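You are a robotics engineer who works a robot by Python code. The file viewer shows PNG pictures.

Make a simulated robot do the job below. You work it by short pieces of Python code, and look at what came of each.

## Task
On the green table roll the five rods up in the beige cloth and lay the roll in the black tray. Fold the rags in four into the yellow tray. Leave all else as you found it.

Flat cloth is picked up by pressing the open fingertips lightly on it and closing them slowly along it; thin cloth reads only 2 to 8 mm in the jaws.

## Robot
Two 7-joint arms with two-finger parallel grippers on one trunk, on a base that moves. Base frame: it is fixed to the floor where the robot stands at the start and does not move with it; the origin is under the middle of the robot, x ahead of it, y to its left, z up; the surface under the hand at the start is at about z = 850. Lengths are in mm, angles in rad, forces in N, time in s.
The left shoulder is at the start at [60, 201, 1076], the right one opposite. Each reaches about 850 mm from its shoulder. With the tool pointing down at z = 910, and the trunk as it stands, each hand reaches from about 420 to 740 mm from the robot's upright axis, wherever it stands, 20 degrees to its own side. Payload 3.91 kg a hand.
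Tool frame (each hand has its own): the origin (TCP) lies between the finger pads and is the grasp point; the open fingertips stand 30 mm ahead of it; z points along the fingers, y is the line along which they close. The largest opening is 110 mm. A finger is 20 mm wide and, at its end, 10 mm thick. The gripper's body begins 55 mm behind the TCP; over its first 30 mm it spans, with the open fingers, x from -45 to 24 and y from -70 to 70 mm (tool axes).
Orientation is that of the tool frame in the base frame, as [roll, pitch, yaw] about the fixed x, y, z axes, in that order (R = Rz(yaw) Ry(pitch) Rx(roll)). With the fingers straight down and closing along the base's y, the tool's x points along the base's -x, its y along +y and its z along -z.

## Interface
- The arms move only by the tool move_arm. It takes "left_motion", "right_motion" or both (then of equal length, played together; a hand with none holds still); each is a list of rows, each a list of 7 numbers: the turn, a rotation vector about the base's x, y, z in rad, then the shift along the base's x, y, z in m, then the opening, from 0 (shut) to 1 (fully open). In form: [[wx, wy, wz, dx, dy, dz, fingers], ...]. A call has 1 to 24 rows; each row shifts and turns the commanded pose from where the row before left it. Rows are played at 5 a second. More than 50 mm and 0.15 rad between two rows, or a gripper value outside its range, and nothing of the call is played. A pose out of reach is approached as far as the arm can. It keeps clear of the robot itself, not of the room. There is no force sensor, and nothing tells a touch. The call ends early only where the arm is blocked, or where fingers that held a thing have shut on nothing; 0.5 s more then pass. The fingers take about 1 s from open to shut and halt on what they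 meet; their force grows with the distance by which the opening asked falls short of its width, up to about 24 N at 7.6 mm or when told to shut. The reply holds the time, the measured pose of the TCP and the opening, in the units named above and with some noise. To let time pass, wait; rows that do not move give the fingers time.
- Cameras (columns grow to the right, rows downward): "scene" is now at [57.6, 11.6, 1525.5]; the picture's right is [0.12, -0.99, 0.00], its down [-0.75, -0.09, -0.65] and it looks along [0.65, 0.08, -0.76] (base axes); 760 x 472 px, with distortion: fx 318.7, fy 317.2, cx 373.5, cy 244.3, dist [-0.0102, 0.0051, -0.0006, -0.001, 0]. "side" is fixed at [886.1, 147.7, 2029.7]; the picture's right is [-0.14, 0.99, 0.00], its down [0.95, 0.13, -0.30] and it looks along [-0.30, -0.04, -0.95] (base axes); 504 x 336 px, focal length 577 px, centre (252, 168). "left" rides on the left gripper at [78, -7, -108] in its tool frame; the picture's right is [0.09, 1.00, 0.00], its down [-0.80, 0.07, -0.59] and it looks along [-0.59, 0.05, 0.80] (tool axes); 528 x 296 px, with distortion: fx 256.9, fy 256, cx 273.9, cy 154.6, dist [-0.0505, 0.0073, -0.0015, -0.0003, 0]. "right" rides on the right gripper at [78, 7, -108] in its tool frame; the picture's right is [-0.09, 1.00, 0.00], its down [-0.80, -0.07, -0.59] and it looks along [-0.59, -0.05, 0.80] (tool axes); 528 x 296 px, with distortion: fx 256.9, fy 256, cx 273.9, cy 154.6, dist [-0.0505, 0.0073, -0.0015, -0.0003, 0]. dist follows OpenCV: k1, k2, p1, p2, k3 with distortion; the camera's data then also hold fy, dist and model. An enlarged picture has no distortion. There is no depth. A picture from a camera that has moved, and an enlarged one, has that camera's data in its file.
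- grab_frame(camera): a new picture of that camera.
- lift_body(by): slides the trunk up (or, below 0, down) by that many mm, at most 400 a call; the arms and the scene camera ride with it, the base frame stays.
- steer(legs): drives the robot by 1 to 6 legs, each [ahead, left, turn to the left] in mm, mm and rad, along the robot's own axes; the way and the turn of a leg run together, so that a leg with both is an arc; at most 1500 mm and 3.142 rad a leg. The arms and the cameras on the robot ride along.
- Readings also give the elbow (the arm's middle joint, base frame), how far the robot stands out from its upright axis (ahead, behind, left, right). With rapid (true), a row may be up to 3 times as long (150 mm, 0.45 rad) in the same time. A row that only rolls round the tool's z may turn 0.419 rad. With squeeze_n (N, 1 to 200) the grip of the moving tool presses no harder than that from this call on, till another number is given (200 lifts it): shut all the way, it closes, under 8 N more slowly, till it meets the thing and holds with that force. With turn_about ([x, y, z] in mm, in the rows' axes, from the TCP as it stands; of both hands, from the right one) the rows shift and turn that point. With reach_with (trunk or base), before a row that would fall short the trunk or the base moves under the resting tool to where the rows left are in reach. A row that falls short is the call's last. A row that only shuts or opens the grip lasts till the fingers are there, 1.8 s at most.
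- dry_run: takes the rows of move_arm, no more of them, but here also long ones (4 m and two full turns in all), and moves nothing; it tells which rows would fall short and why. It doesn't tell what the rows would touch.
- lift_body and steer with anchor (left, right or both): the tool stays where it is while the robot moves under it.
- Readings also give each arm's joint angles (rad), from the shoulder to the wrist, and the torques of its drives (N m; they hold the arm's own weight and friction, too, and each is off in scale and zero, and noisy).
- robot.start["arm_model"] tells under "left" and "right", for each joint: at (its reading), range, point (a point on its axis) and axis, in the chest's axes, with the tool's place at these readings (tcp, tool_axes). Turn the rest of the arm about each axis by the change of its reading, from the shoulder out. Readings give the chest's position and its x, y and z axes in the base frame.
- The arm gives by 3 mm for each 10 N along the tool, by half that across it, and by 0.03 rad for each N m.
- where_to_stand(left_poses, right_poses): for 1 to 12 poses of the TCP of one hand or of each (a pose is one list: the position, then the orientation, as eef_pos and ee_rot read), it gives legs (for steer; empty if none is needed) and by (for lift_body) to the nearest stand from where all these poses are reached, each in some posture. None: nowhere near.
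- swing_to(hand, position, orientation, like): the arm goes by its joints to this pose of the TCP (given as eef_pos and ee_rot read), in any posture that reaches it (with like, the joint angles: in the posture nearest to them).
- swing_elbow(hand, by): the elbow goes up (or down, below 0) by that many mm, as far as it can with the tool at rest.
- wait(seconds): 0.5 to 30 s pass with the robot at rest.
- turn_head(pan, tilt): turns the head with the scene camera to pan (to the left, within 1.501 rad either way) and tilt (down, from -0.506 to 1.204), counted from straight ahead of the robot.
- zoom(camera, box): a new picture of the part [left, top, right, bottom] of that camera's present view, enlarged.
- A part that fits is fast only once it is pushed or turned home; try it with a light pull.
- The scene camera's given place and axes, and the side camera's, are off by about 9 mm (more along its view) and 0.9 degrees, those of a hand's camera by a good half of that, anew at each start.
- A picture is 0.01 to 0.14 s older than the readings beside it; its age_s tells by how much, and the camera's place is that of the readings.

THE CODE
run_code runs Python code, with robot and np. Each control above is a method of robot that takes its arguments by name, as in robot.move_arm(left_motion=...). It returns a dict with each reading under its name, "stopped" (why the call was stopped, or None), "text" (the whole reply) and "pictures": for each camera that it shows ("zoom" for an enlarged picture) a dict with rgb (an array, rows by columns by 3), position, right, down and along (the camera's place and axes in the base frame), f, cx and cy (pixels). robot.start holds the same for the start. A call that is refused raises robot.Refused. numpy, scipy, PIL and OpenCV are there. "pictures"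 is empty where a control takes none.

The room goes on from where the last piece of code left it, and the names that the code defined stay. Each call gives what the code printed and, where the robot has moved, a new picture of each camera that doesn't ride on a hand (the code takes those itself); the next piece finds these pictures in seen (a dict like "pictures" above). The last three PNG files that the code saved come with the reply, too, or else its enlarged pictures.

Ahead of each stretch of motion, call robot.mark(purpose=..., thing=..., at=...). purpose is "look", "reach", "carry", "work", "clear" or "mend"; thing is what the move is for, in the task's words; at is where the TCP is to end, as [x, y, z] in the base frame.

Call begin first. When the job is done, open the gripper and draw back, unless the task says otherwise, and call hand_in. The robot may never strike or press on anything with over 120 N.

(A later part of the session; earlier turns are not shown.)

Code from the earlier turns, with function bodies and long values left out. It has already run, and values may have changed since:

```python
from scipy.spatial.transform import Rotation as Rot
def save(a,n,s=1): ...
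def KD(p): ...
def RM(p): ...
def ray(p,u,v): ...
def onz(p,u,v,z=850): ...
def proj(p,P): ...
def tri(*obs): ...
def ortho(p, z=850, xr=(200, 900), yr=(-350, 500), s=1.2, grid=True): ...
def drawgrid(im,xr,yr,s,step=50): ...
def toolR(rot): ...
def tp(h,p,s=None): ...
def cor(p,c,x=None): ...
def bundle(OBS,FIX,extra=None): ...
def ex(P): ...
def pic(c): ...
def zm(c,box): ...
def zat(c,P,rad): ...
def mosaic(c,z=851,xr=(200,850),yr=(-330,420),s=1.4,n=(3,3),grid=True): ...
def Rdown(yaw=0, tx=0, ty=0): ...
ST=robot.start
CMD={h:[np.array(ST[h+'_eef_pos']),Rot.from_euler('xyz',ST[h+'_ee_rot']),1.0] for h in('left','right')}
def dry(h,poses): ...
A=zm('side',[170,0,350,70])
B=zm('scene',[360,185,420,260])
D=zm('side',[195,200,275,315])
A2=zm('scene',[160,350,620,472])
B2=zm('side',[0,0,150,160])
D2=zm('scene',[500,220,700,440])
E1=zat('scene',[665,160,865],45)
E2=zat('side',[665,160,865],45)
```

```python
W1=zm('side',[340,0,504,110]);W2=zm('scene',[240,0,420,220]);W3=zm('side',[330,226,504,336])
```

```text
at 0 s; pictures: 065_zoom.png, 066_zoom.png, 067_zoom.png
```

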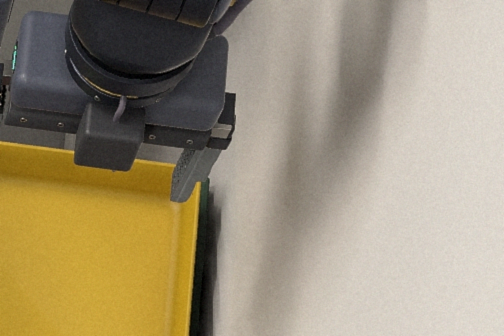

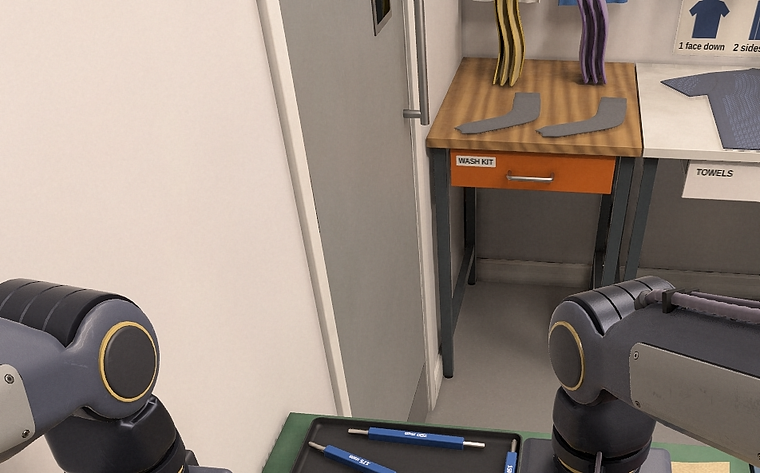

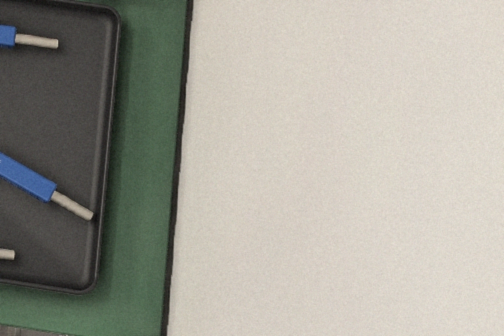

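```python
print(onz(W2,431,410,0),onz(W2,470,283,0),onz(W2,408,418,0),onz(W2,464,58,850),onz(W2,428,138,850))
print(onz(W1,62,150,0),onz(A,430,75,0), onz(W3,174,200,850),onz(W3,178,200,850))
W4=zm('side',[330,0,400,50])
print(robot.start['text'])
```

```text
[1897.723  405.133    0.   ] [2764.223  383.672    0.   ] [1845.416  476.529    0.   ] [2670.14   384.035  850.   ] [1965.484  380.541  850.   ]
[-268.99   383.726    0.   ] [-345.796  233.594    0.   ] [739.73  399.696 850.   ] [739.302 402.439 850.   ]
clock: 0.0
left_eef_pos: [354.1, 271.0, 1095.9]
left_ee_rot: [-3.14, -0.002, -3.142]
left_opening: 109.9
left_joint angles: [-0.051, -0.007, -0.007, 1.909, -0.367, 1.274, 0.157]
left_joint torques: [-3.01, -4.24, 1.82, -4.65, 0.02, 0.02, 0.03]
left_elbow: [58.0, 317.0, 1393.0]
right_eef_pos: [444.8, -30.7, 1067.1]
right_ee_rot: [3.142, 0.0, 3.142]
right_opening: 109.9
right_joint angles: [-0.738, 0.571, -0.291, 1.557, -0.166, 1.203, 0.552]
right_joint torques: [-5.34, -10.34, 1.82, -5.8, 0.01, -0.05, -0.01]
right_elbow: [195.0, -184.0, 1385.0]
trunk travel left (down, up): [-520.0, 70.0]
robot x, y, heading: [-3.0, -1.9, -0.001]
stands out: [500.0, 290.0, 380.0, 300.0]
chest position: [1.5, 0.7, 1075.5]
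chest axes: [[1.0, 0.0, -0.0014], [0.0, 1.0, -0.0006], [0.0014, 0.0006, 1.0]]
head pan, tilt: [0.124, 0.859]
at 0 s; pictures: 068_zoom.png
```

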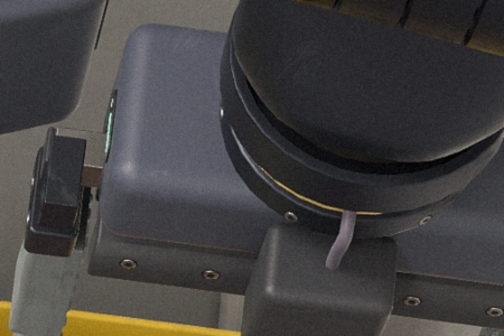

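```python
from scipy.spatial.transform import Slerp
def zt(R): return R.as_matrix()[:,2]
def tipof(h): return CMD[h][0]+30*zt(CMD[h][1])
def mtip(h):
    R=Rot.from_euler('xyz',ST[h+'_ee_rot']); return np.array(ST[h+'_eef_pos'])+30*zt(R)
def W(p,R=None,g=None,v=200,T=None): return dict(p=None if p is None else np.array(p,float),R=R,g=g,v=v,T=T)
def plan(paths,sync=False,smooth=0.3,w=0.62,start=None):
    # paths: hand -> list of W(fingertip place, rotation, opening mm, speed)
    K={}
    for h,ws in paths.items():
        c=(start or CMD)[h]
        p=c[0]+30*zt(c[1]);R=c[1];g=c[2]*110;ks=[(0,p,R,g)]
        for q in ws:
            p2=p if q['p'] is None else q['p'];R2=R if q['R'] is None else q['R'];g2=g if q['g'] is None else q['g']
            T=max(np.linalg.norm(p2-p)/q['v'],np.linalg.norm(p2-30*zt(R2)-p+30*zt(R))/225,(R2*R.inv()).magnitude()/w,q['T'] or 0,0.05)
            ks.append((T,p2,R2,g2));p,R,g=p2,R2,g2
        K[h]=ks
    if sync:
        Ts=np.max([[k[0] for k in K[h]] for h in K],0)
        for h in K: K[h]=[(T,)+k[1:] for T,k in zip(Ts,K[h])]
    tot=max(sum(k[0] for k in K[h]) for h in K)+smooth
    n=int(np.ceil(tot/0.2-1e-6));out={}
    for h,ks in K.items():
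        t=np.cumsum([k[0] for k in ks]);Pp=np.array([k[1] for k in ks]);sl=Slerp(t,Rot.concatenate([k[2] for k in ks]));G=np.array([k[3] for k in ks])
        seq=[]
        for i in range(1,n+1):
            tt=np.clip(tot*i/n-np.linspace(0,smooth,7),0,t[-1])
            p=np.array([np.interp(tt,t,Pp[:,j]).mean() for j in range(3)]);R=sl(tt).mean();g=np.interp(tt[3] if i<n else t[-1],t,G)
            seq.append([p-30*zt(R),R,g/110])
        # opening only in steps of 3 mm or more
        last=(start or CMD)[h][2];fin=seq[-1][2]
        for s_ in seq:
            if abs(s_[2]-last)*110>=3.2 and (abs(s_[2]-fin)*110>=3.2 or abs(s_[2]-fin)<1e-9): last=s_[2]
            elif abs(s_[2]-fin)<1e-9: last=fin
            s_[2]=last
        out[h]=seq
    return out
def rows_of(c,seq):
    p,R,_=c;rows=[]
    for q,Q,g in seq:
        rows.append([float(a) for a in list((Q*R.inv()).as_rotvec())+list((q-p)/1000)+[min(1,max(0,g))]]);p,R=q,Q
    return rows
def report(hs=('left','right')):
    for h in hs:
        R=Rot.from_euler('xyz',ST[h+'_ee_rot'])
        print(h,'tip',mtip(h).round(1),'err',(mtip(h)-tipof(h)).round(1),'rot err %.3f'%(R*CMD[h][1].inv()).magnitude(),'open',ST[h+'_opening'],'elbow',ST[h+'_elbow'],'q',np.round(ST[h+'_joint angles'],2),'tau',np.round(ST[h+'_joint torques'],1))
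    print('t',ST['clock'],'out',ST['stands out'],'chest',ST['chest position'],'base',ST['robot x, y, heading'])
def resync(h):
    CMD[h][0]=np.array(ST[h+'_eef_pos']);CMD[h][1]=Rot.from_euler('xyz',ST[h+'_ee_rot'])
def check(out,start=None):
    n=len(next(iter(out.values())));k=int(np.ceil(n/24))
    idx=sorted(set(list(range(k-1,n,k))+[n-1]))
    if len(idx)>24: idx=idx[1:]
    r=robot.dry_run(**{h+'_motion':rows_of(CMD[h],[out[h][i] for i in idx]) for h in out})
    return r['text']
def go(left=None,right=None,sync=False,smooth=0.3,dryonly=False,force=False,quiet=False,w=0.62,**kw):
    global ST
    paths={h:p for h,p in(('left',left),('right',right)) if p}
    out=plan(paths,sync,smooth,w);n=len(next(iter(out.values())))
    t=check(out)
    if dryonly: print(n,'rows;',t);return
    if 'every row' not in t and not force: raise RuntimeError(t)
    k=int(np.ceil(n/24));cuts=[round(n*i/k) for i in range(k+1)]
    for a,b in zip(cuts,cuts[1:]):
        ST=robot.move_arm(**{h+'_motion':rows_of(CMD[h],out[h][a:b]) for h in out},**kw)
        for h in out: CMD[h]=list(out[h][b-1])
        if ST['stopped']:
            print('STOPPED',ST['text']);report()
            for h in out: resync(h)
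            raise RuntimeError('stopped')
    if not quiet: report(list(out))
def grip(left=None,right=None,**kw):
    global ST
    a={}
    for h,g in(('left',left),('right',right)):
        if g is not None: a[h+'_motion']=[[0,0,0,0,0,0,g/110]];CMD[h][2]=g/110
    ST=robot.move_arm(**a,**kw)
    print('open',ST['left_opening'],ST['right_opening'],ST['stopped'])
def mark(p,t,at): robot.mark(purpose=p,thing=t,at=[float(a) for a in at])
def tcp(p,R): return np.array(p,float)-30*zt(R)
R150=Rdown(0,0,-22)
print(zt(R150))
go(right=[W([715,60,930],R150,22),W([733,68,872],v=100),W([733,86,872]),W([733,69,861])],dryonly=True)
mark('reach','150 mm rod',tcp([733,68,885],R150))
go(right=[W([715,62,930],R150,22),W([733,68,885],v=100)])
p=pic('right');save(p['rgb'],'h.png',1.6)
z=zat('scene',[730,60,870],70);save(z['rgb'],'z.png')
```

```text
[ 0.375  0.    -0.927]
14 rows; every row is in reach
right tip [732.   67.7 885.4] err [-1.  -0.3  0.4] rot err 0.004 open 22.1 elbow [361.0, -65.0, 1145.0] q [-0.47  1.52 -0.29  0.34 -0.21  1.09  0.49] tau [ -9.  -21.1   0.7  -6.7  -0.2  -0.5   0. ]
t 3.5 out [740.0, 290.0, 380.0, 290.0] chest [2.3, 1.1, 1075.5] base [-3.0, -1.9, -0.001]
at 4 s; pictures: scene, side, h.png, z.png
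```

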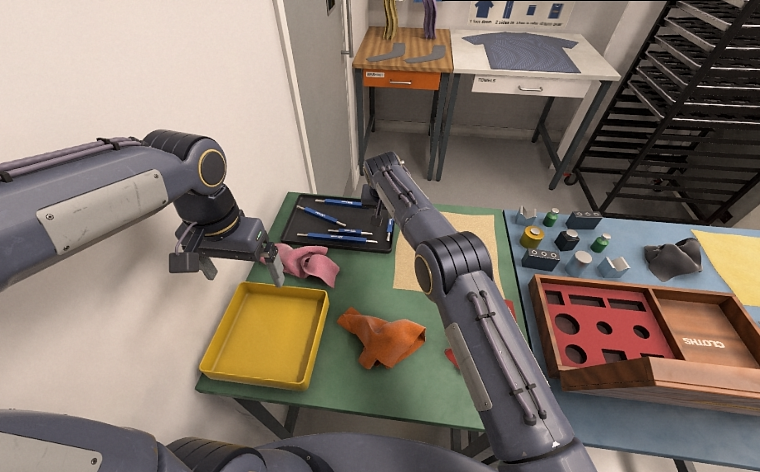

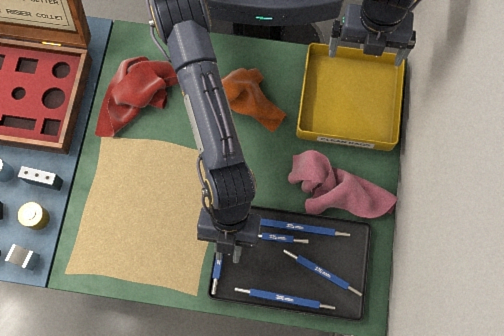

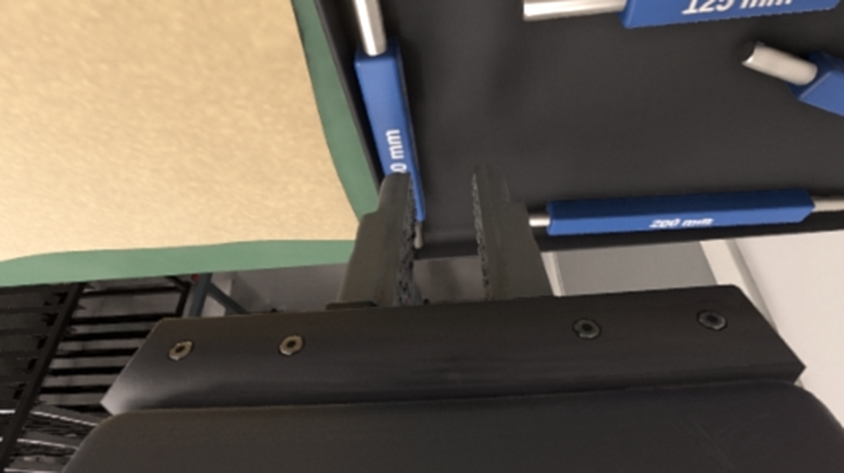

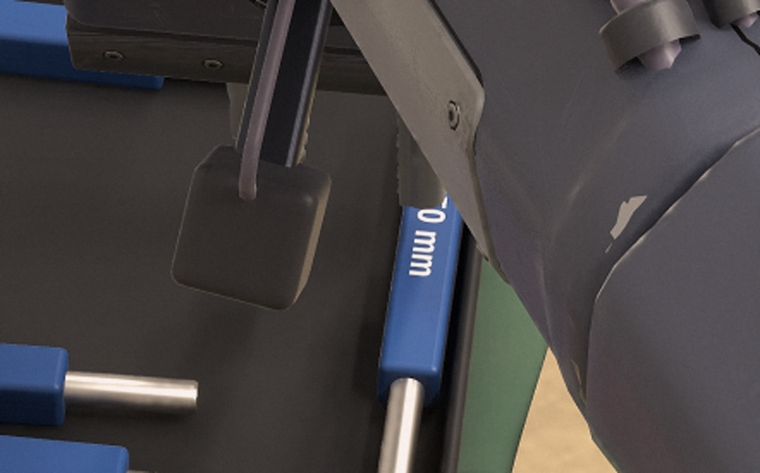

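```python
zr=zm('right',[190,0,350,160]);save(zr['rgb'],'h.png',1.6)
print(onz(p,358/1.6,60/1.6,869.5),onz(p,395/1.6,55/1.6,869.5))
print(proj(p,[mtip('right')+CMD['right'][1].apply([10,-16,0])])*1.6)
tau0=np.array(ST['right_joint torques'])
mark('work','150 mm rod',tcp([733,68,871.5],R150))
go(right=[W([733,68,871.5],v=30)])
z=zat('scene',[730,60,870],50);save(z['rgb'],'z.png')
```

```text
[683.645  45.177 869.5  ] [683.258  56.831 869.5  ]
[[398.772 172.44 ]]
right tip [732.2  67.5 872.2] err [-0.8 -0.5  0.7] rot err 0.004 open 22.1 elbow [362.0, -64.0, 1140.0] q [-0.46  1.53 -0.29  0.35 -0.21  1.07  0.5 ] tau [ -8.4 -20.8   0.8  -6.   -0.1  -0.5   0. ]
t 4.8 out [740.0, 290.0, 380.0, 290.0] chest [2.3, 1.1, 1075.5] base [-3.0, -1.9, -0.001]
at 5 s; pictures: scene, side, h.png, z.png
```

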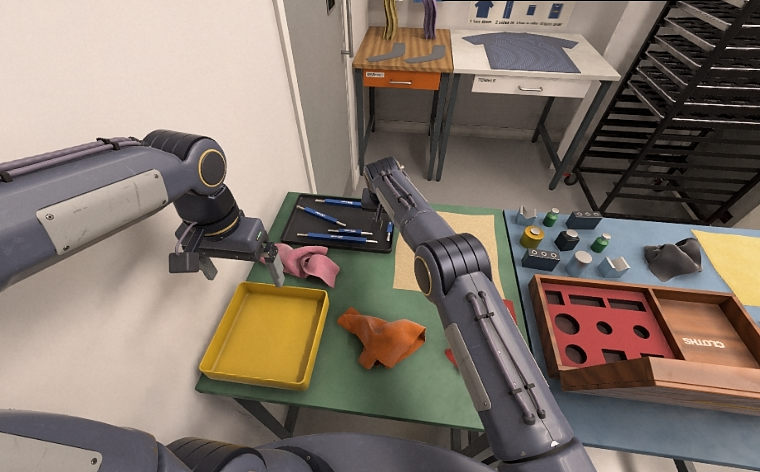

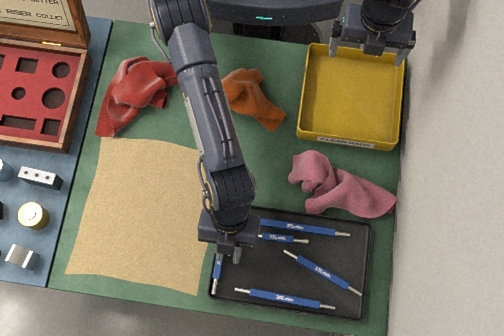

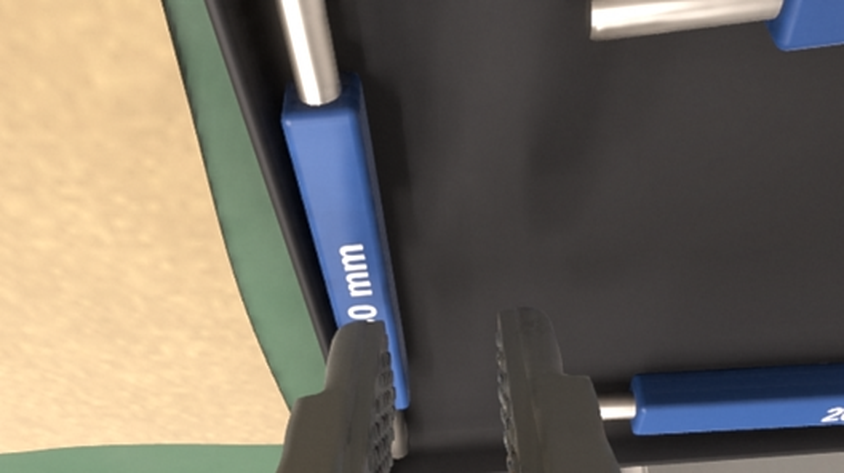

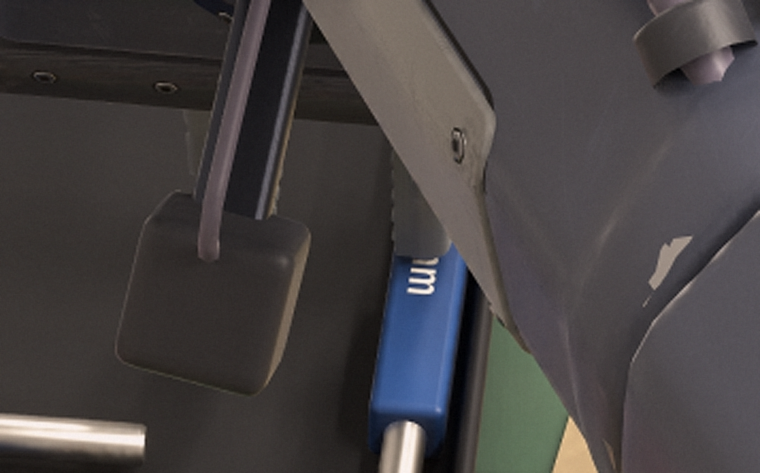

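```python
mark('work','150 mm rod',tcp([733,87,870],R150))
go(right=[W([733,68,870],v=10),W([733,87,870],v=35)],smooth=0.1)
p=pic('right');save(p['rgb'],'h.png',1.6)
z=zat('side',[730,70,870],90);save(z['rgb'],'z.png',1.5)
```

```text
right tip [731.7  86.9 871.3] err [-1.3 -0.1  1.3] rot err 0.004 open 21.6 elbow [362.0, -53.0, 1108.0] q [-0.46  1.63 -0.29  0.15 -0.21  1.17  0.5 ] tau [ -7.2 -20.3   0.7  -5.7  -0.2  -0.1  -0. ]
t 5.9 out [740.0, 290.0, 380.0, 290.0] chest [2.3, 1.3, 1075.5] base [-3.0, -1.9, -0.001]
at 6 s; pictures: scene, side, h.png, z.png
```

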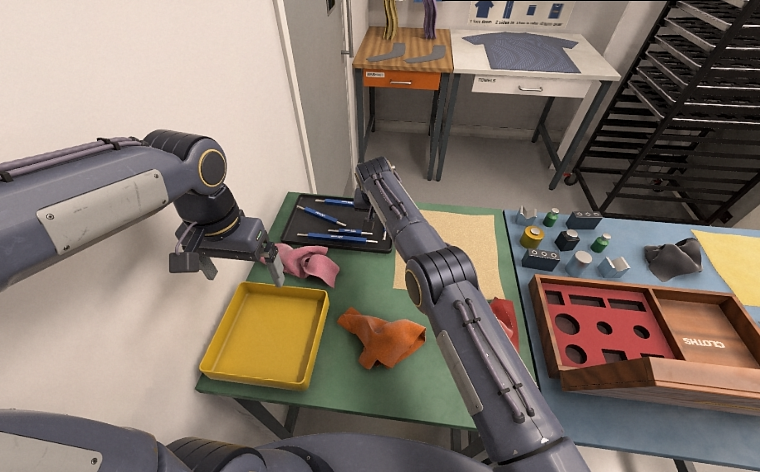

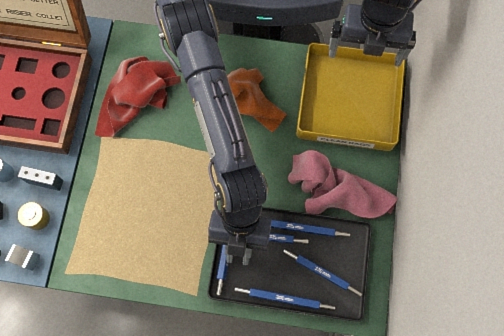

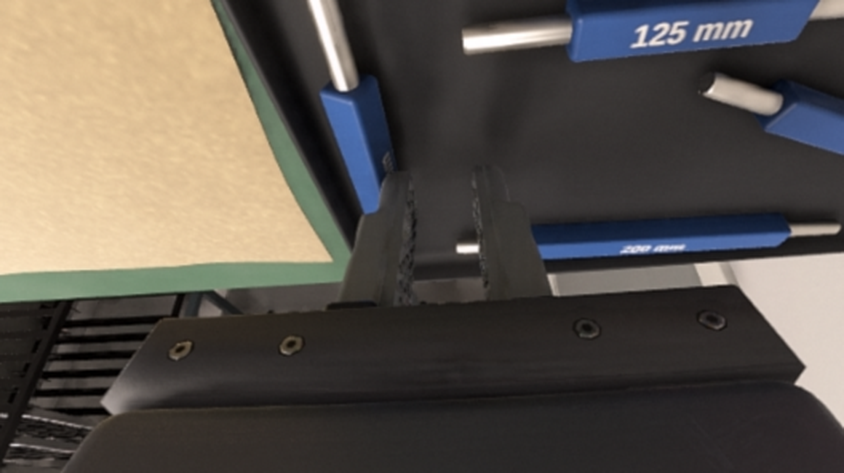

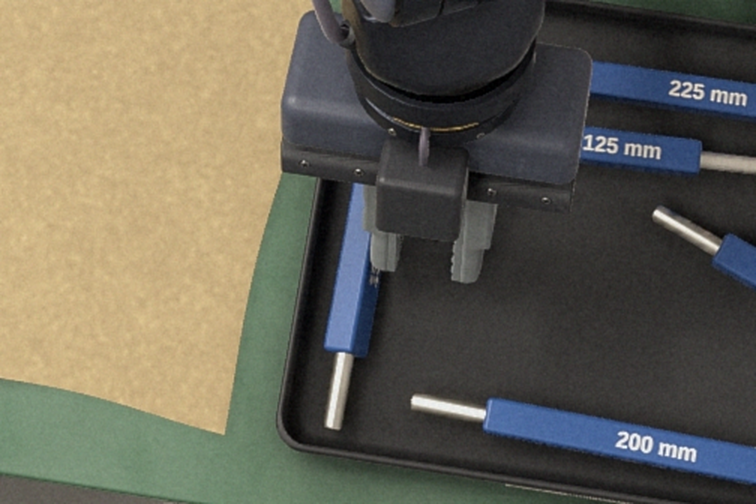

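```python
mark('reach','150 mm rod',tcp([733,65,882],R150))
go(right=[W([731,87,882],v=40),W([733,65.5,882],v=60)],smooth=0.1)
zr=zm('right',[190,0,350,160]);save(zr['rgb'],'h.png',1.6)
z=zat('side',[730,70,870],90);save(z['rgb'],'z.png',1.5)
```

```text
right tip [731.8  64.6 882.9] err [-1.2 -0.9  0.9] rot err 0.004 open 22.1 elbow [361.0, -66.0, 1149.0] q [-0.47  1.5  -0.29  0.37 -0.21  1.07  0.49] tau [ -8.4 -20.7   0.6  -6.8  -0.1  -0.4  -0. ]
t 7.2 out [740.0, 290.0, 380.0, 290.0] chest [2.3, 1.1, 1075.5] base [-3.0, -1.9, -0.001]
at 7 s; pictures: scene, side, h.png, z.png
```

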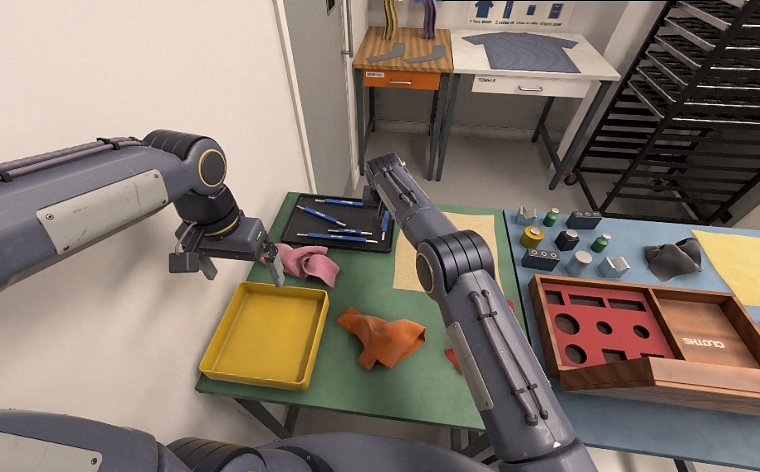

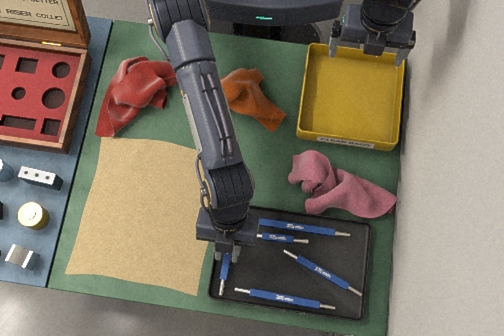

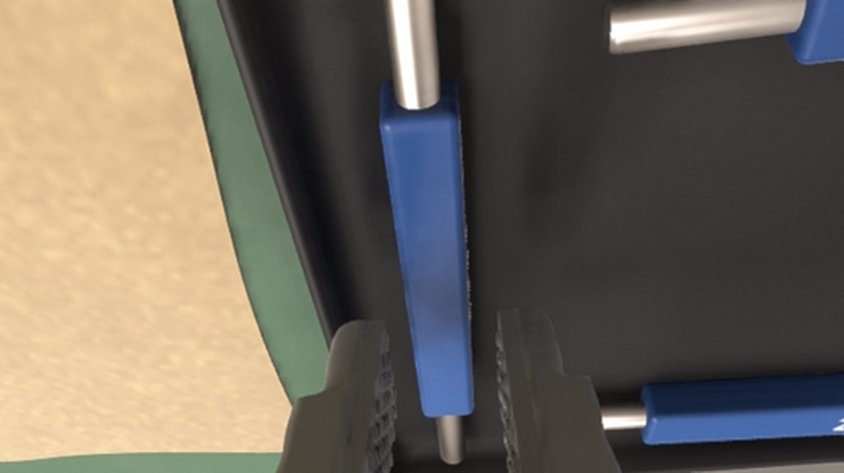

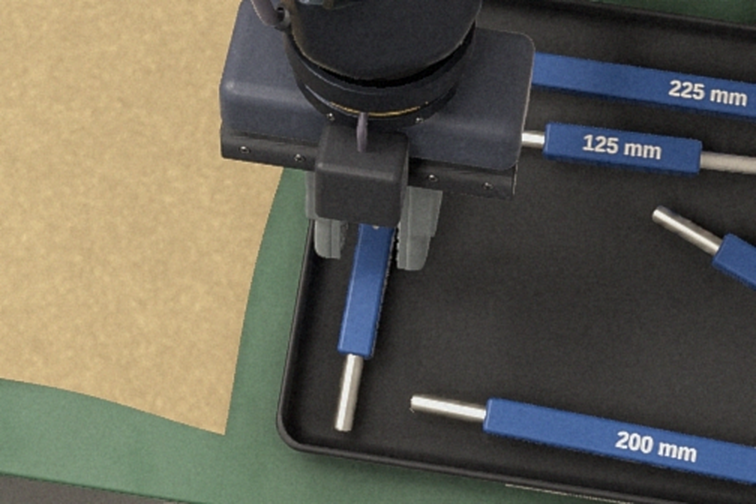

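```python
mark('reach','150 mm rod',tcp([733,65,860.5],R150))
go(right=[W([733,65,860.5],v=45)],smooth=0.2)
grip(right=0)
RR=Rdown(90,22);RL=Rdown(90,-10)
go(right=[W([728,60,930],v=150),W([600,-330,1010],RR)],left=[W(None,T=0.9),W([640,175,960],RL,52),W([660.5,162,895],v=120)],dryonly=True)
```

```text
right tip [732.1  64.6 861.9] err [-0.9 -0.4  1.4] rot err 0.004 open 22.1 elbow [363.0, -65.0, 1138.0] q [-0.46  1.53 -0.29  0.37 -0.21  1.04  0.5 ] tau [ -8.6 -21.1   0.8  -6.4  -0.2  -0.5   0. ]
t 8.3 out [740.0, 290.0, 380.0, 290.0] chest [2.3, 1.1, 1075.5] base [-3.0, -1.9, -0.001]
open 109.9 13.1 None
22 rows; every row is in reach
at 9 s; pictures: scene, side
```

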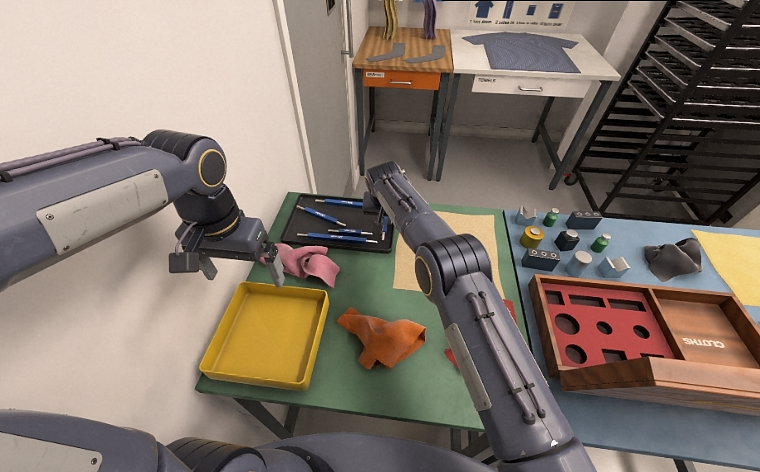

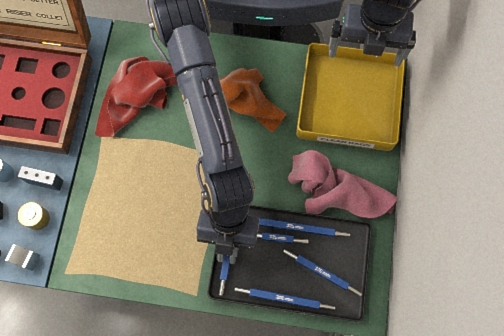

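```python
mark('reach','225 and 125 mm rods',tcp([660.5,162,895],RL))
go(right=[W([728,60,930],v=150),W([600,-330,1010],RR)],left=[W(None,T=0.9),W([640,175,960],RL,50),W([660.5,162,895],v=120)])
p=pic('left');save(p['rgb'],'h.png',1.6)
for uv in proj(p,[[646.9,120,869],[674.5,135,869],[674.5,190,869],[646.9,270,869]]): print(uv*1.6)
```

```text
left tip [659.3 161.9 895.6] err [-1.2 -0.1  0.6] rot err 0.008 open 49.9 elbow [361.0, 225.0, 1227.0] q [-0.1   1.11 -0.19  0.8  -0.01  1.25  1.59] tau [-11.3 -15.1   1.   -4.8   0.3  -0.1   0.1]
right tip [ 598.5 -331.  1010.4] err [-1.5 -1.   0.4] rot err 0.006 open 13.1 elbow [289.0, -369.0, 1259.0] q [ 0.39  0.82  0.29  0.8  -0.18  1.55 -1.75] tau [ -7.7 -18.2   3.7  -5.6   0.5   0.   -0. ]
t 14.6 out [720.0, 290.0, 290.0, 480.0] chest [3.2, -0.6, 1075.5] base [-3.0, -1.9, -0.001]
[465.206  65.539]
[392.948  99.263]
[388.494 223.866]
[434.236 359.371]
at 15 s; pictures: scene, side, h.png
```

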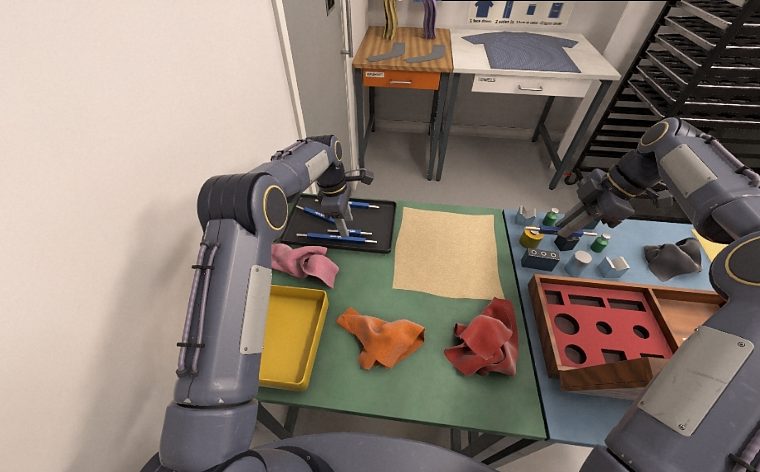

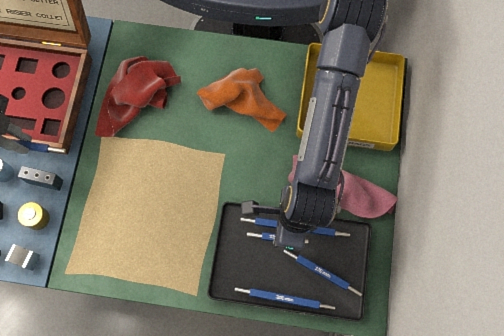

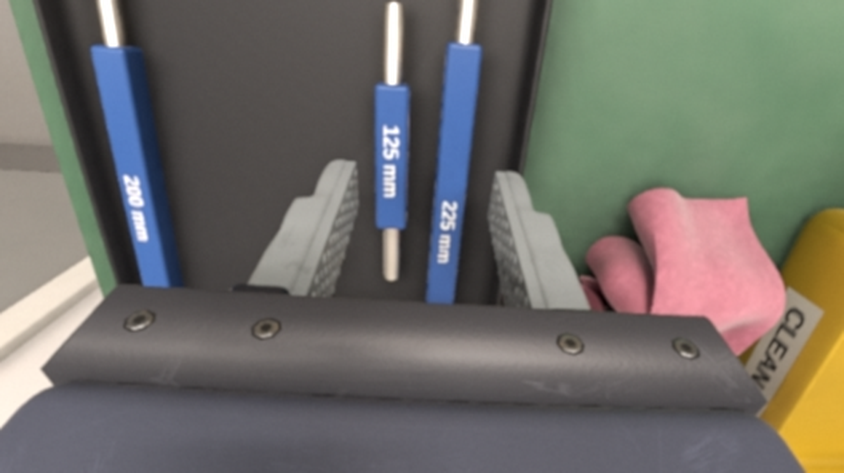

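```python
mark('reach','225 and 125 mm rods',tcp([661.5,162,858.5],RL))
go(left=[W([661.5,162,858.5],v=60)],smooth=0.2)
go(left=[W(None,g=24,T=0.8)],smooth=0.01,quiet=True)
grip(left=0)
p=pic('left');save(p['rgb'],'h.png',1.6)
```

```text
left tip [660.3 162.  859.3] err [-1.2 -0.   0.8] rot err 0.008 open 49.9 elbow [370.0, 224.0, 1210.0] q [-0.08  1.16 -0.19  0.8  -0.01  1.18  1.58] tau [-10.4 -15.5   0.8  -4.6   0.3  -0.1   0. ]
t 16.1 out [720.0, 290.0, 290.0, 480.0] chest [3.3, -0.7, 1075.5] base [-3.0, -1.9, -0.001]
open 27.1 13.1 None
at 24 s; pictures: scene, side, h.png
```

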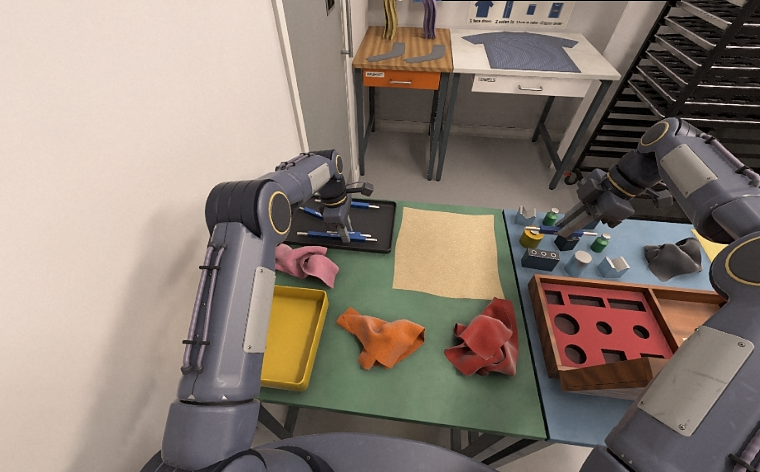

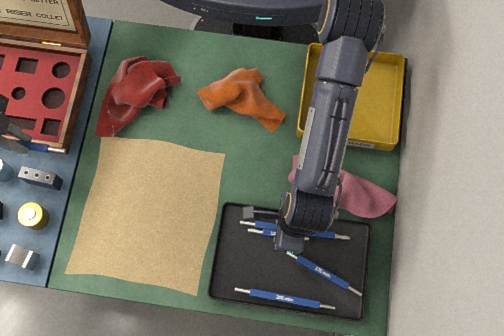

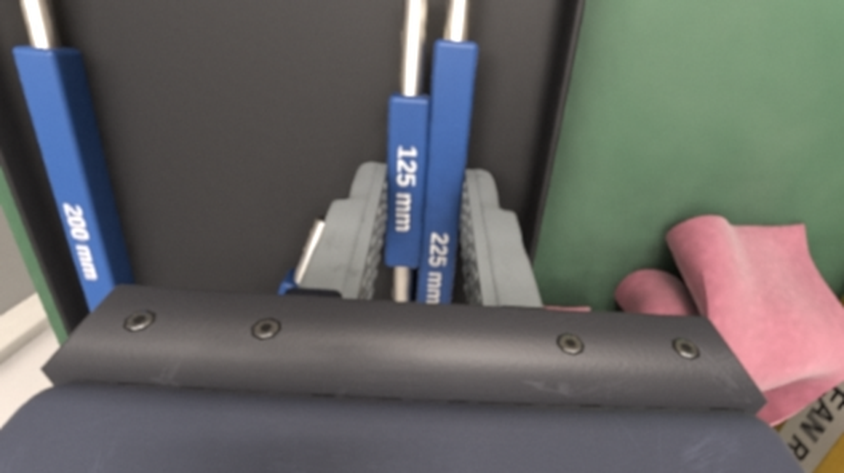

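```python
mark('carry','225 and 125 mm rods',tcp([615,-140,855.3],RL))
go(left=[W([658,158,905],v=120),W([617,-125,905]),W([615,-140,872],v=100),W([615,-140,855.3],v=35)])
p=pic('left');save(p['rgb'],'h.png',1.6)
z=zat('side',[615,-110,860],150);save(z['rgb'],'z.png',1.5)
```

```text
left tip [ 613.4 -140.9  856.3] err [-1.6 -0.9  1. ] rot err 0.006 open 27.1 elbow [351.0, 55.0, 1167.0] q [-0.52  1.47 -0.18  0.52  0.03  1.24  2.06] tau [-10.4 -16.8   0.7  -5.8   0.3  -0.    0. ]
t 27.7 out [670.0, 290.0, 300.0, 490.0] chest [3.2, -1.5, 1075.5] base [-3.0, -1.9, -0.001]
at 28 s; pictures: scene, side, h.png, z.png
```

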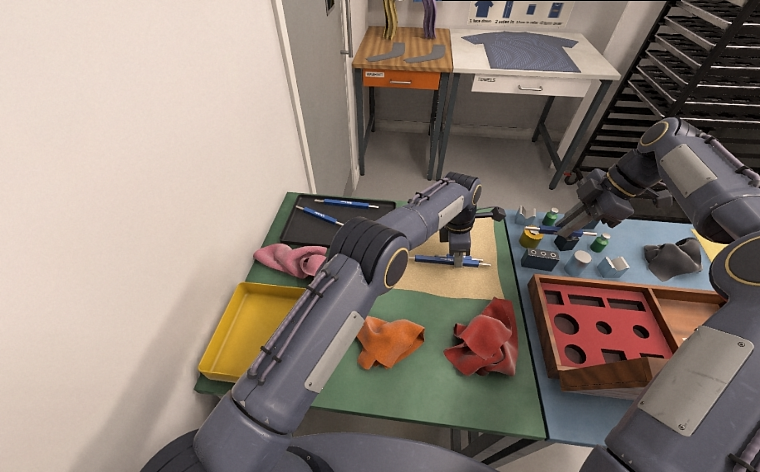

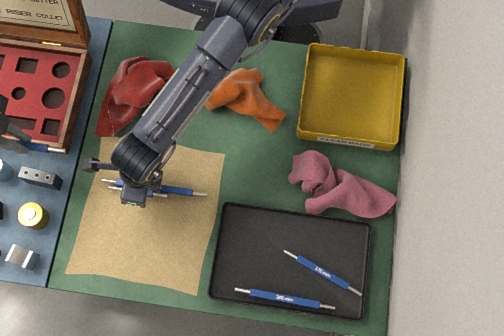

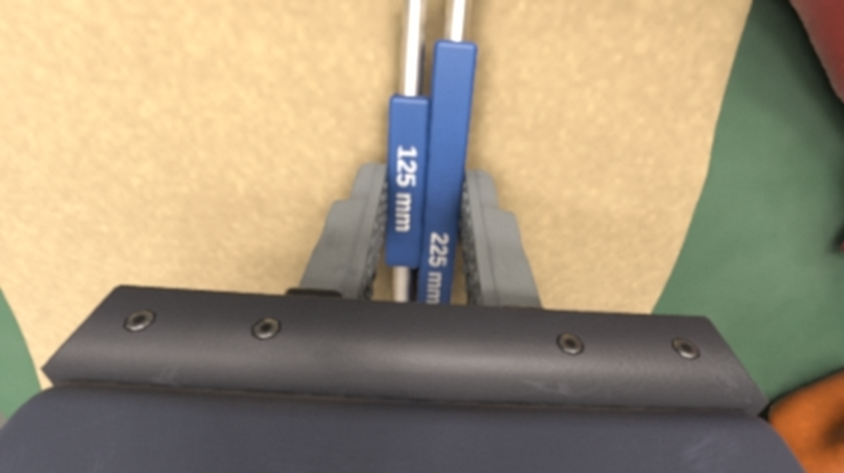

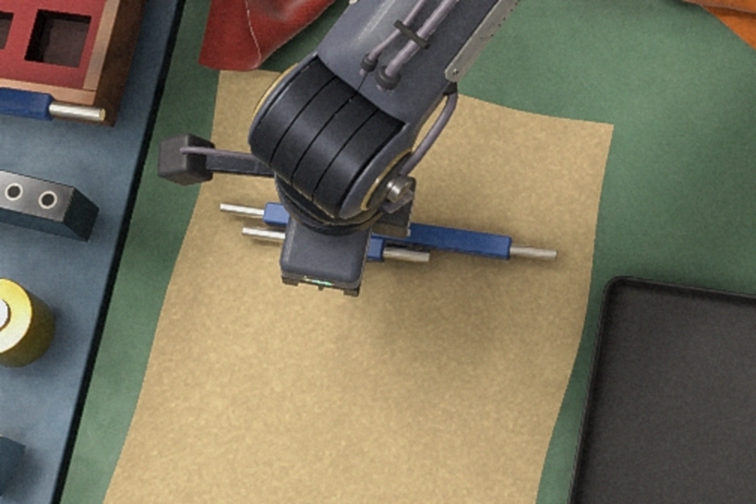

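```python
mark('clear','225 and 125 mm rods',tcp([615,-140,890],RL))
grip(left=36)
R175=Rot.from_euler('z',68.9,degrees=True)*Rdown(0,0,-12)
a175=np.array([np.cos(np.radians(68.9)),np.sin(np.radians(68.9)),0])
g175=np.array([729.6,259.5,0])-44*a175
mark('reach','175 mm rod',tcp(g175+[1,0,885],R175))
go(left=[W([615,-136,900],v=100),W(g175+[-8,-20,910],R175,28),W(g175+[1,0,885],v=100)])
p=pic('left');save(p['rgb'],'h.png',1.6)
print(proj(p,[g175+[0,0,869]+k*a175 for k in(-13.5,0,40)])*1.6)
z=zat('scene',[615,-110,860],130);save(z['rgb'],'z.png')
```

```text
open 36.1 13.1 None
left tip [713.8 218.1 886.3] err [-1.  -0.3  1.3] rot err 0.004 open 28.1 elbow [385.0, 188.0, 1168.0] q [-0.14  1.32 -0.35  0.44 -0.22  1.34  1.29] tau [-11.2 -16.2  -0.   -5.2  -0.3  -0.1   0. ]
t 32.7 out [770.0, 290.0, 290.0, 480.0] chest [3.3, -0.8, 1075.5] base [-3.0, -1.9, -0.001]
[[429.216 131.127]
 [427.068 160.082]
 [422.012 228.634]]
at 33 s; pictures: scene, side, h.png, z.png
```

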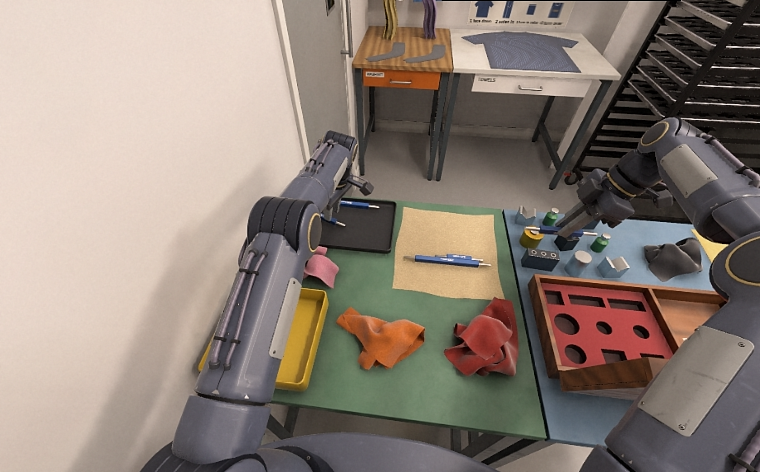

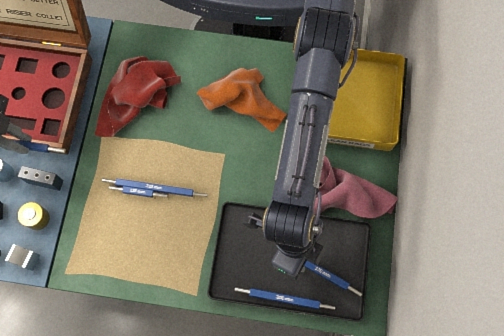

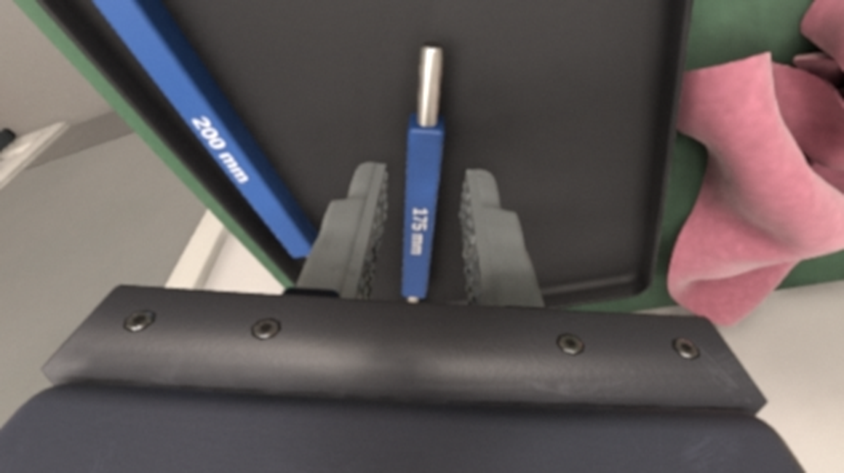

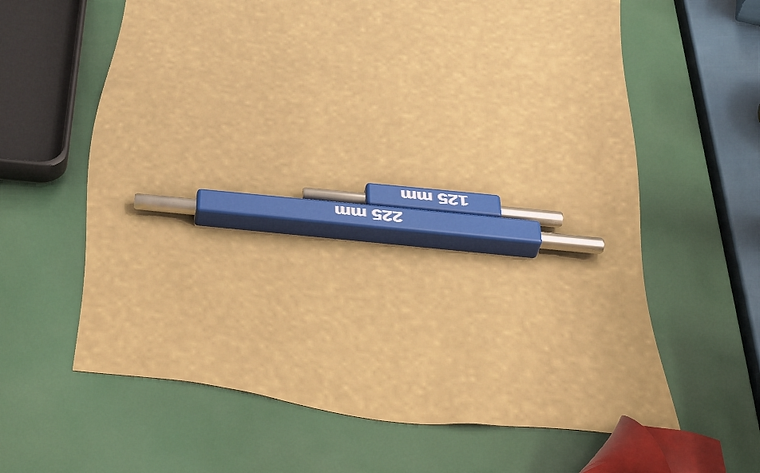

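```python
print([onz(z,u,v,h).round(1) for u,v,h in[(304,193,859),(563,219,859),(135,203,859),(604,245,859),(368,184,866),(499,195,866)]])
mark('reach','175 mm rod',tcp(g175+[1,0,858.5],R175))
go(left=[W(g175+[1,0,858.5],v=50)],smooth=0.2)
grip(left=0)
RL2=Rdown(-90,-12)
mark('carry','175 mm rod',tcp([638,-62,875],RL2))
go(left=[W(g175+[-4,-3,905],v=120),W([680,80,925],Rot.from_euler('z',-10,degrees=True)*Rdown(0,0,-12)),W([640,-58,900],RL2),W([638,-62,875],v=80)])
p=pic('left');save(p['rgb'],'h.png',1.6)
```

```text
[array([622. , -78.7, 859. ]), array([ 621.2, -203.2,  859. ]), array([605.3,   3.3, 859. ]), array([ 607.5, -221.1,  859. ]), array([ 625.7, -108.7,  866. ]), array([ 626.6, -171.6,  866. ])]
left tip [713.3 218.2 859.7] err [-1.5 -0.2  1.2] rot err 0.004 open 28.1 elbow [387.0, 187.0, 1158.0] q [-0.13  1.35 -0.35  0.46 -0.22  1.29  1.3 ] tau [-11.4 -16.3  -0.   -5.1  -0.3  -0.    0. ]
t 33.9 out [770.0, 290.0, 290.0, 480.0] chest [3.3, -0.7, 1075.5] base [-3.0, -1.9, -0.001]
open 13.3 13.1 None
left tip [636.6 -63.  876.1] err [-1.4 -1.   1.1] rot err 0.004 open 13.3 elbow [378.0, 152.0, 1179.0] q [-0.25  1.33  0.32  0.68 -0.47  1.23 -1.05] tau [-10.6 -16.2   2.1  -4.2   0.3  -0.2   0.1]
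t 41.1 out [690.0, 290.0, 290.0, 490.0] chest [3.3, -1.2, 1075.2] base [-3.0, -1.9, -0.001]
at 41 s; pictures: scene, side, h.png
```

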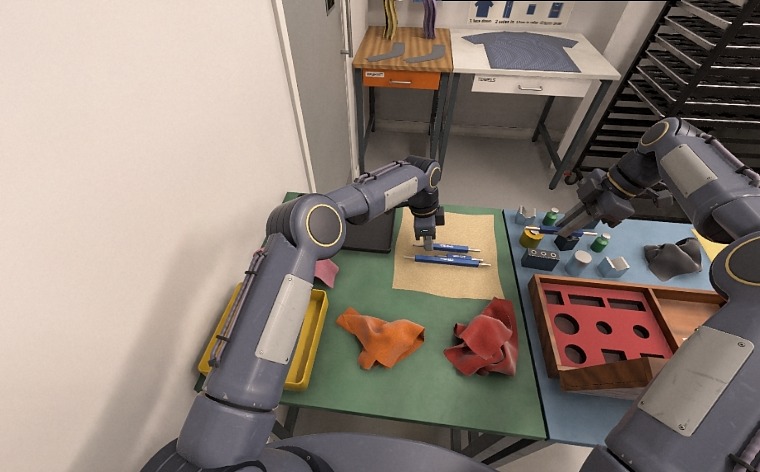

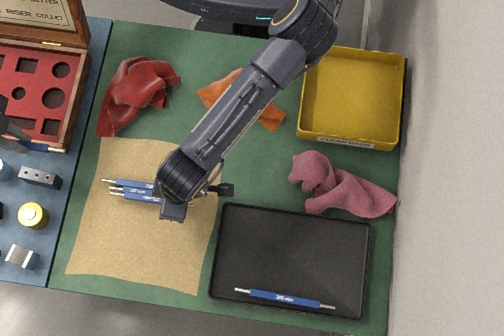

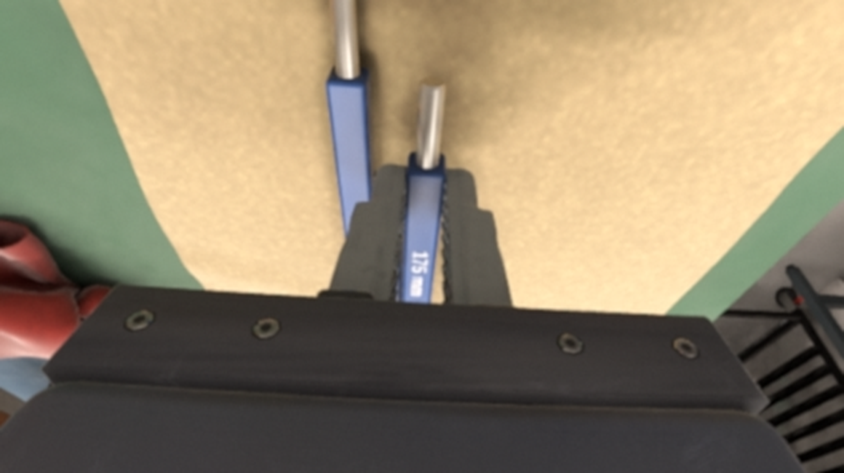

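```python
E1=zat('scene',[625,-110,865],115);E2=zat('side',[625,-130,865],80)
save(E2['rgb'],'e2.png',1.5);save(E1['rgb'],'e1.png',1)
```

```text
at 41 s; pictures: e2.png, e1.png
```

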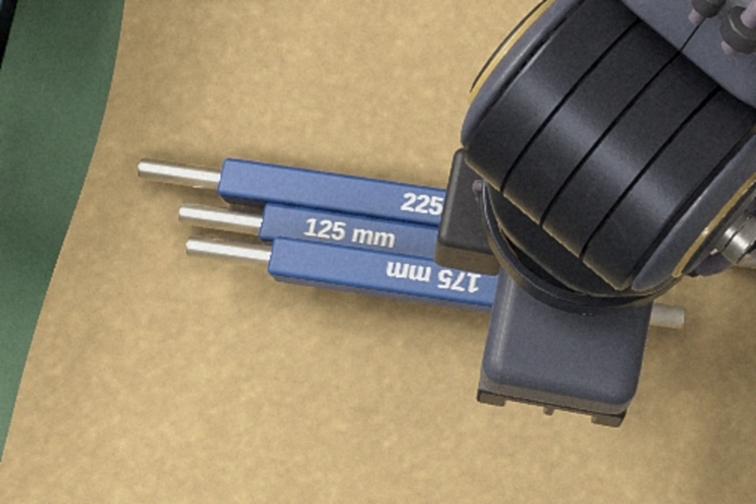

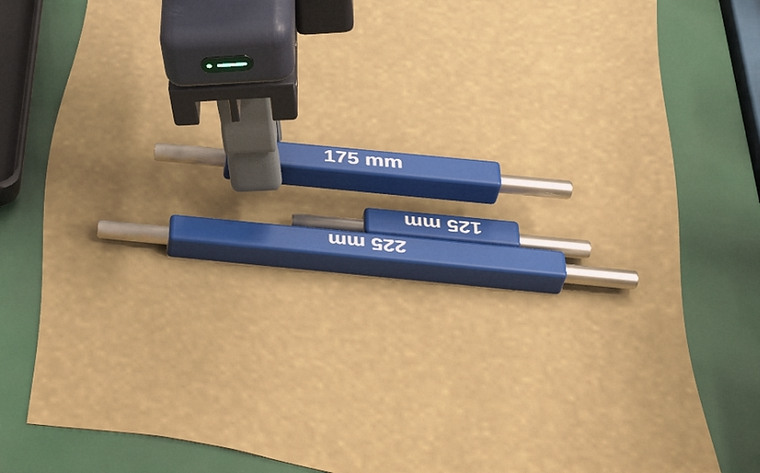

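```python
for n,a,b in [('175R',(572,189),(187,247)),('175L',(155,152),(684,319)),('125R',(591,249),(180,213)),('225R',(638,280),(139,167))]:
    X,e=tri((E1,*a),(E2,b[0]/1.5,b[1]/1.5));print(n,X.round(1),np.round(e,1))
print(onz(E1,98,229,859))
```

```text
175R [ 638.3 -193.4  877.1] [0.9 0.9]
175L [637.  -18.  877.4] [0.6 0.6]
125R [ 622.5 -204.3  858. ] [0.8 0.8]
225R [ 608.2 -222.4  857.9] [1. 1.]
[606.461   3.724 859.   ]
at 41 s; pictures: none, as the robot has not moved
```

```python
mark('carry','175 mm rod',tcp([637.5,-62,855.5],RL2))
go(left=[W([637.5,-62,855.5],v=35)],smooth=0.2)
mark('clear','175 mm rod',tcp([637.5,-55,895],RL2))
grip(left=17.5)
R200=Rdown(-88.7,0,-21.5)
go(left=[W([637.5,-54,895],v=80),W([760,225,915],R200,24),W([786,249,882],v=80)],right=[W(None,T=1.3),W([615,-150,920]),W([615.5,-135,890],v=80)],dryonly=True)
go(left=[W([637.5,-54,895],v=80),W([760,225,915],R200,24),W([793,249,860],v=80)],dryonly=True)
```

```text
left tip [636.1 -63.  856.7] err [-1.4 -1.   1.2] rot err 0.006 open 13.3 elbow [381.0, 152.0, 1171.0] q [-0.24  1.35  0.32  0.69 -0.48  1.19 -1.05] tau [-11.  -15.1   2.5  -4.1   0.4  -0.1   0. ]
t 42.3 out [690.0, 290.0, 290.0, 490.0] chest [3.2, -1.1, 1075.3] base [-3.0, -1.9, -0.001]
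open 17.2 13.1 None
16 rows; every row is in reach
16 rows; every row is in reach
at 43 s; pictures: scene, side
```

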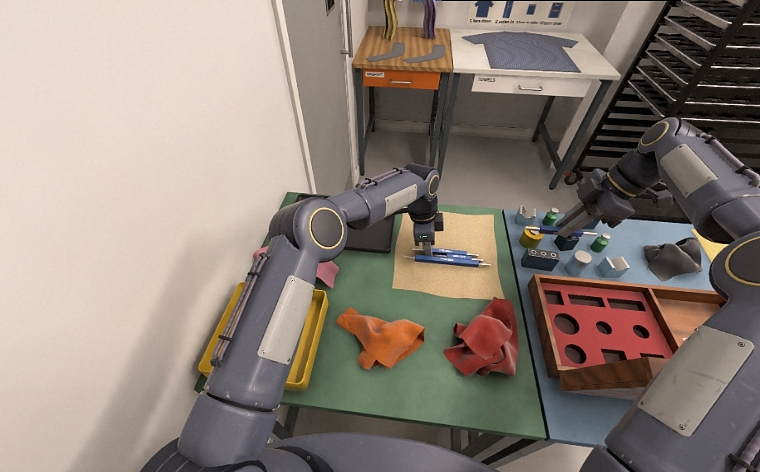

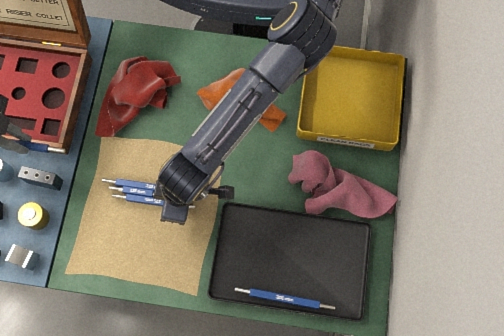

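```python
R200=Rdown(-91.3,0,-21.5)
mark('carry','150 mm rod',tcp([615.5,-131,885],RR))
go(left=[W([637.5,-54,895],v=80),W([760,225,915],R200,24),W([785,249,880],v=80)],right=[W(None,T=1.3),W([615,-150,920]),W([615.5,-131,885],v=80)])
p=pic('left');q=pic('right');save(np.vstack([p['rgb'],q['rgb']]),'h.png',1.6)
E1=zat('scene',[625,-110,865],115);E2=zat('side',[625,-110,865],100)
save(E2['rgb'],'e2.png',1.5);save(E1['rgb'],'e1.png',1)
```

```text
left tip [784.2 249.1 881. ] err [-0.8  0.1  1. ] rot err 0.007 open 24.4 elbow [385.1, 264.0, 1142.0] q [ 0.11  1.32  0.27  0.4  -0.62  1.06 -1.55] tau [-11.3 -16.7   1.2  -4.3  -0.1  -0.5   0.1]
right tip [ 614.  -131.2  885.7] err [-1.5 -0.2  0.7] rot err 0.004 open 13.1 elbow [340.0, -304.0, 1235.0] q [ 0.15  0.99  0.27  1.11 -0.22  1.06 -1.46] tau [ -8.6 -17.4   4.4  -4.6   0.4  -0.2   0. ]
t 46.7 out [810.0, 290.0, 350.0, 380.0] chest [3.5, 0.0, 1075.4] base [-3.0, -1.9, -0.001]
at 47 s; pictures: scene, side, h.png, e2.png, e1.png
```

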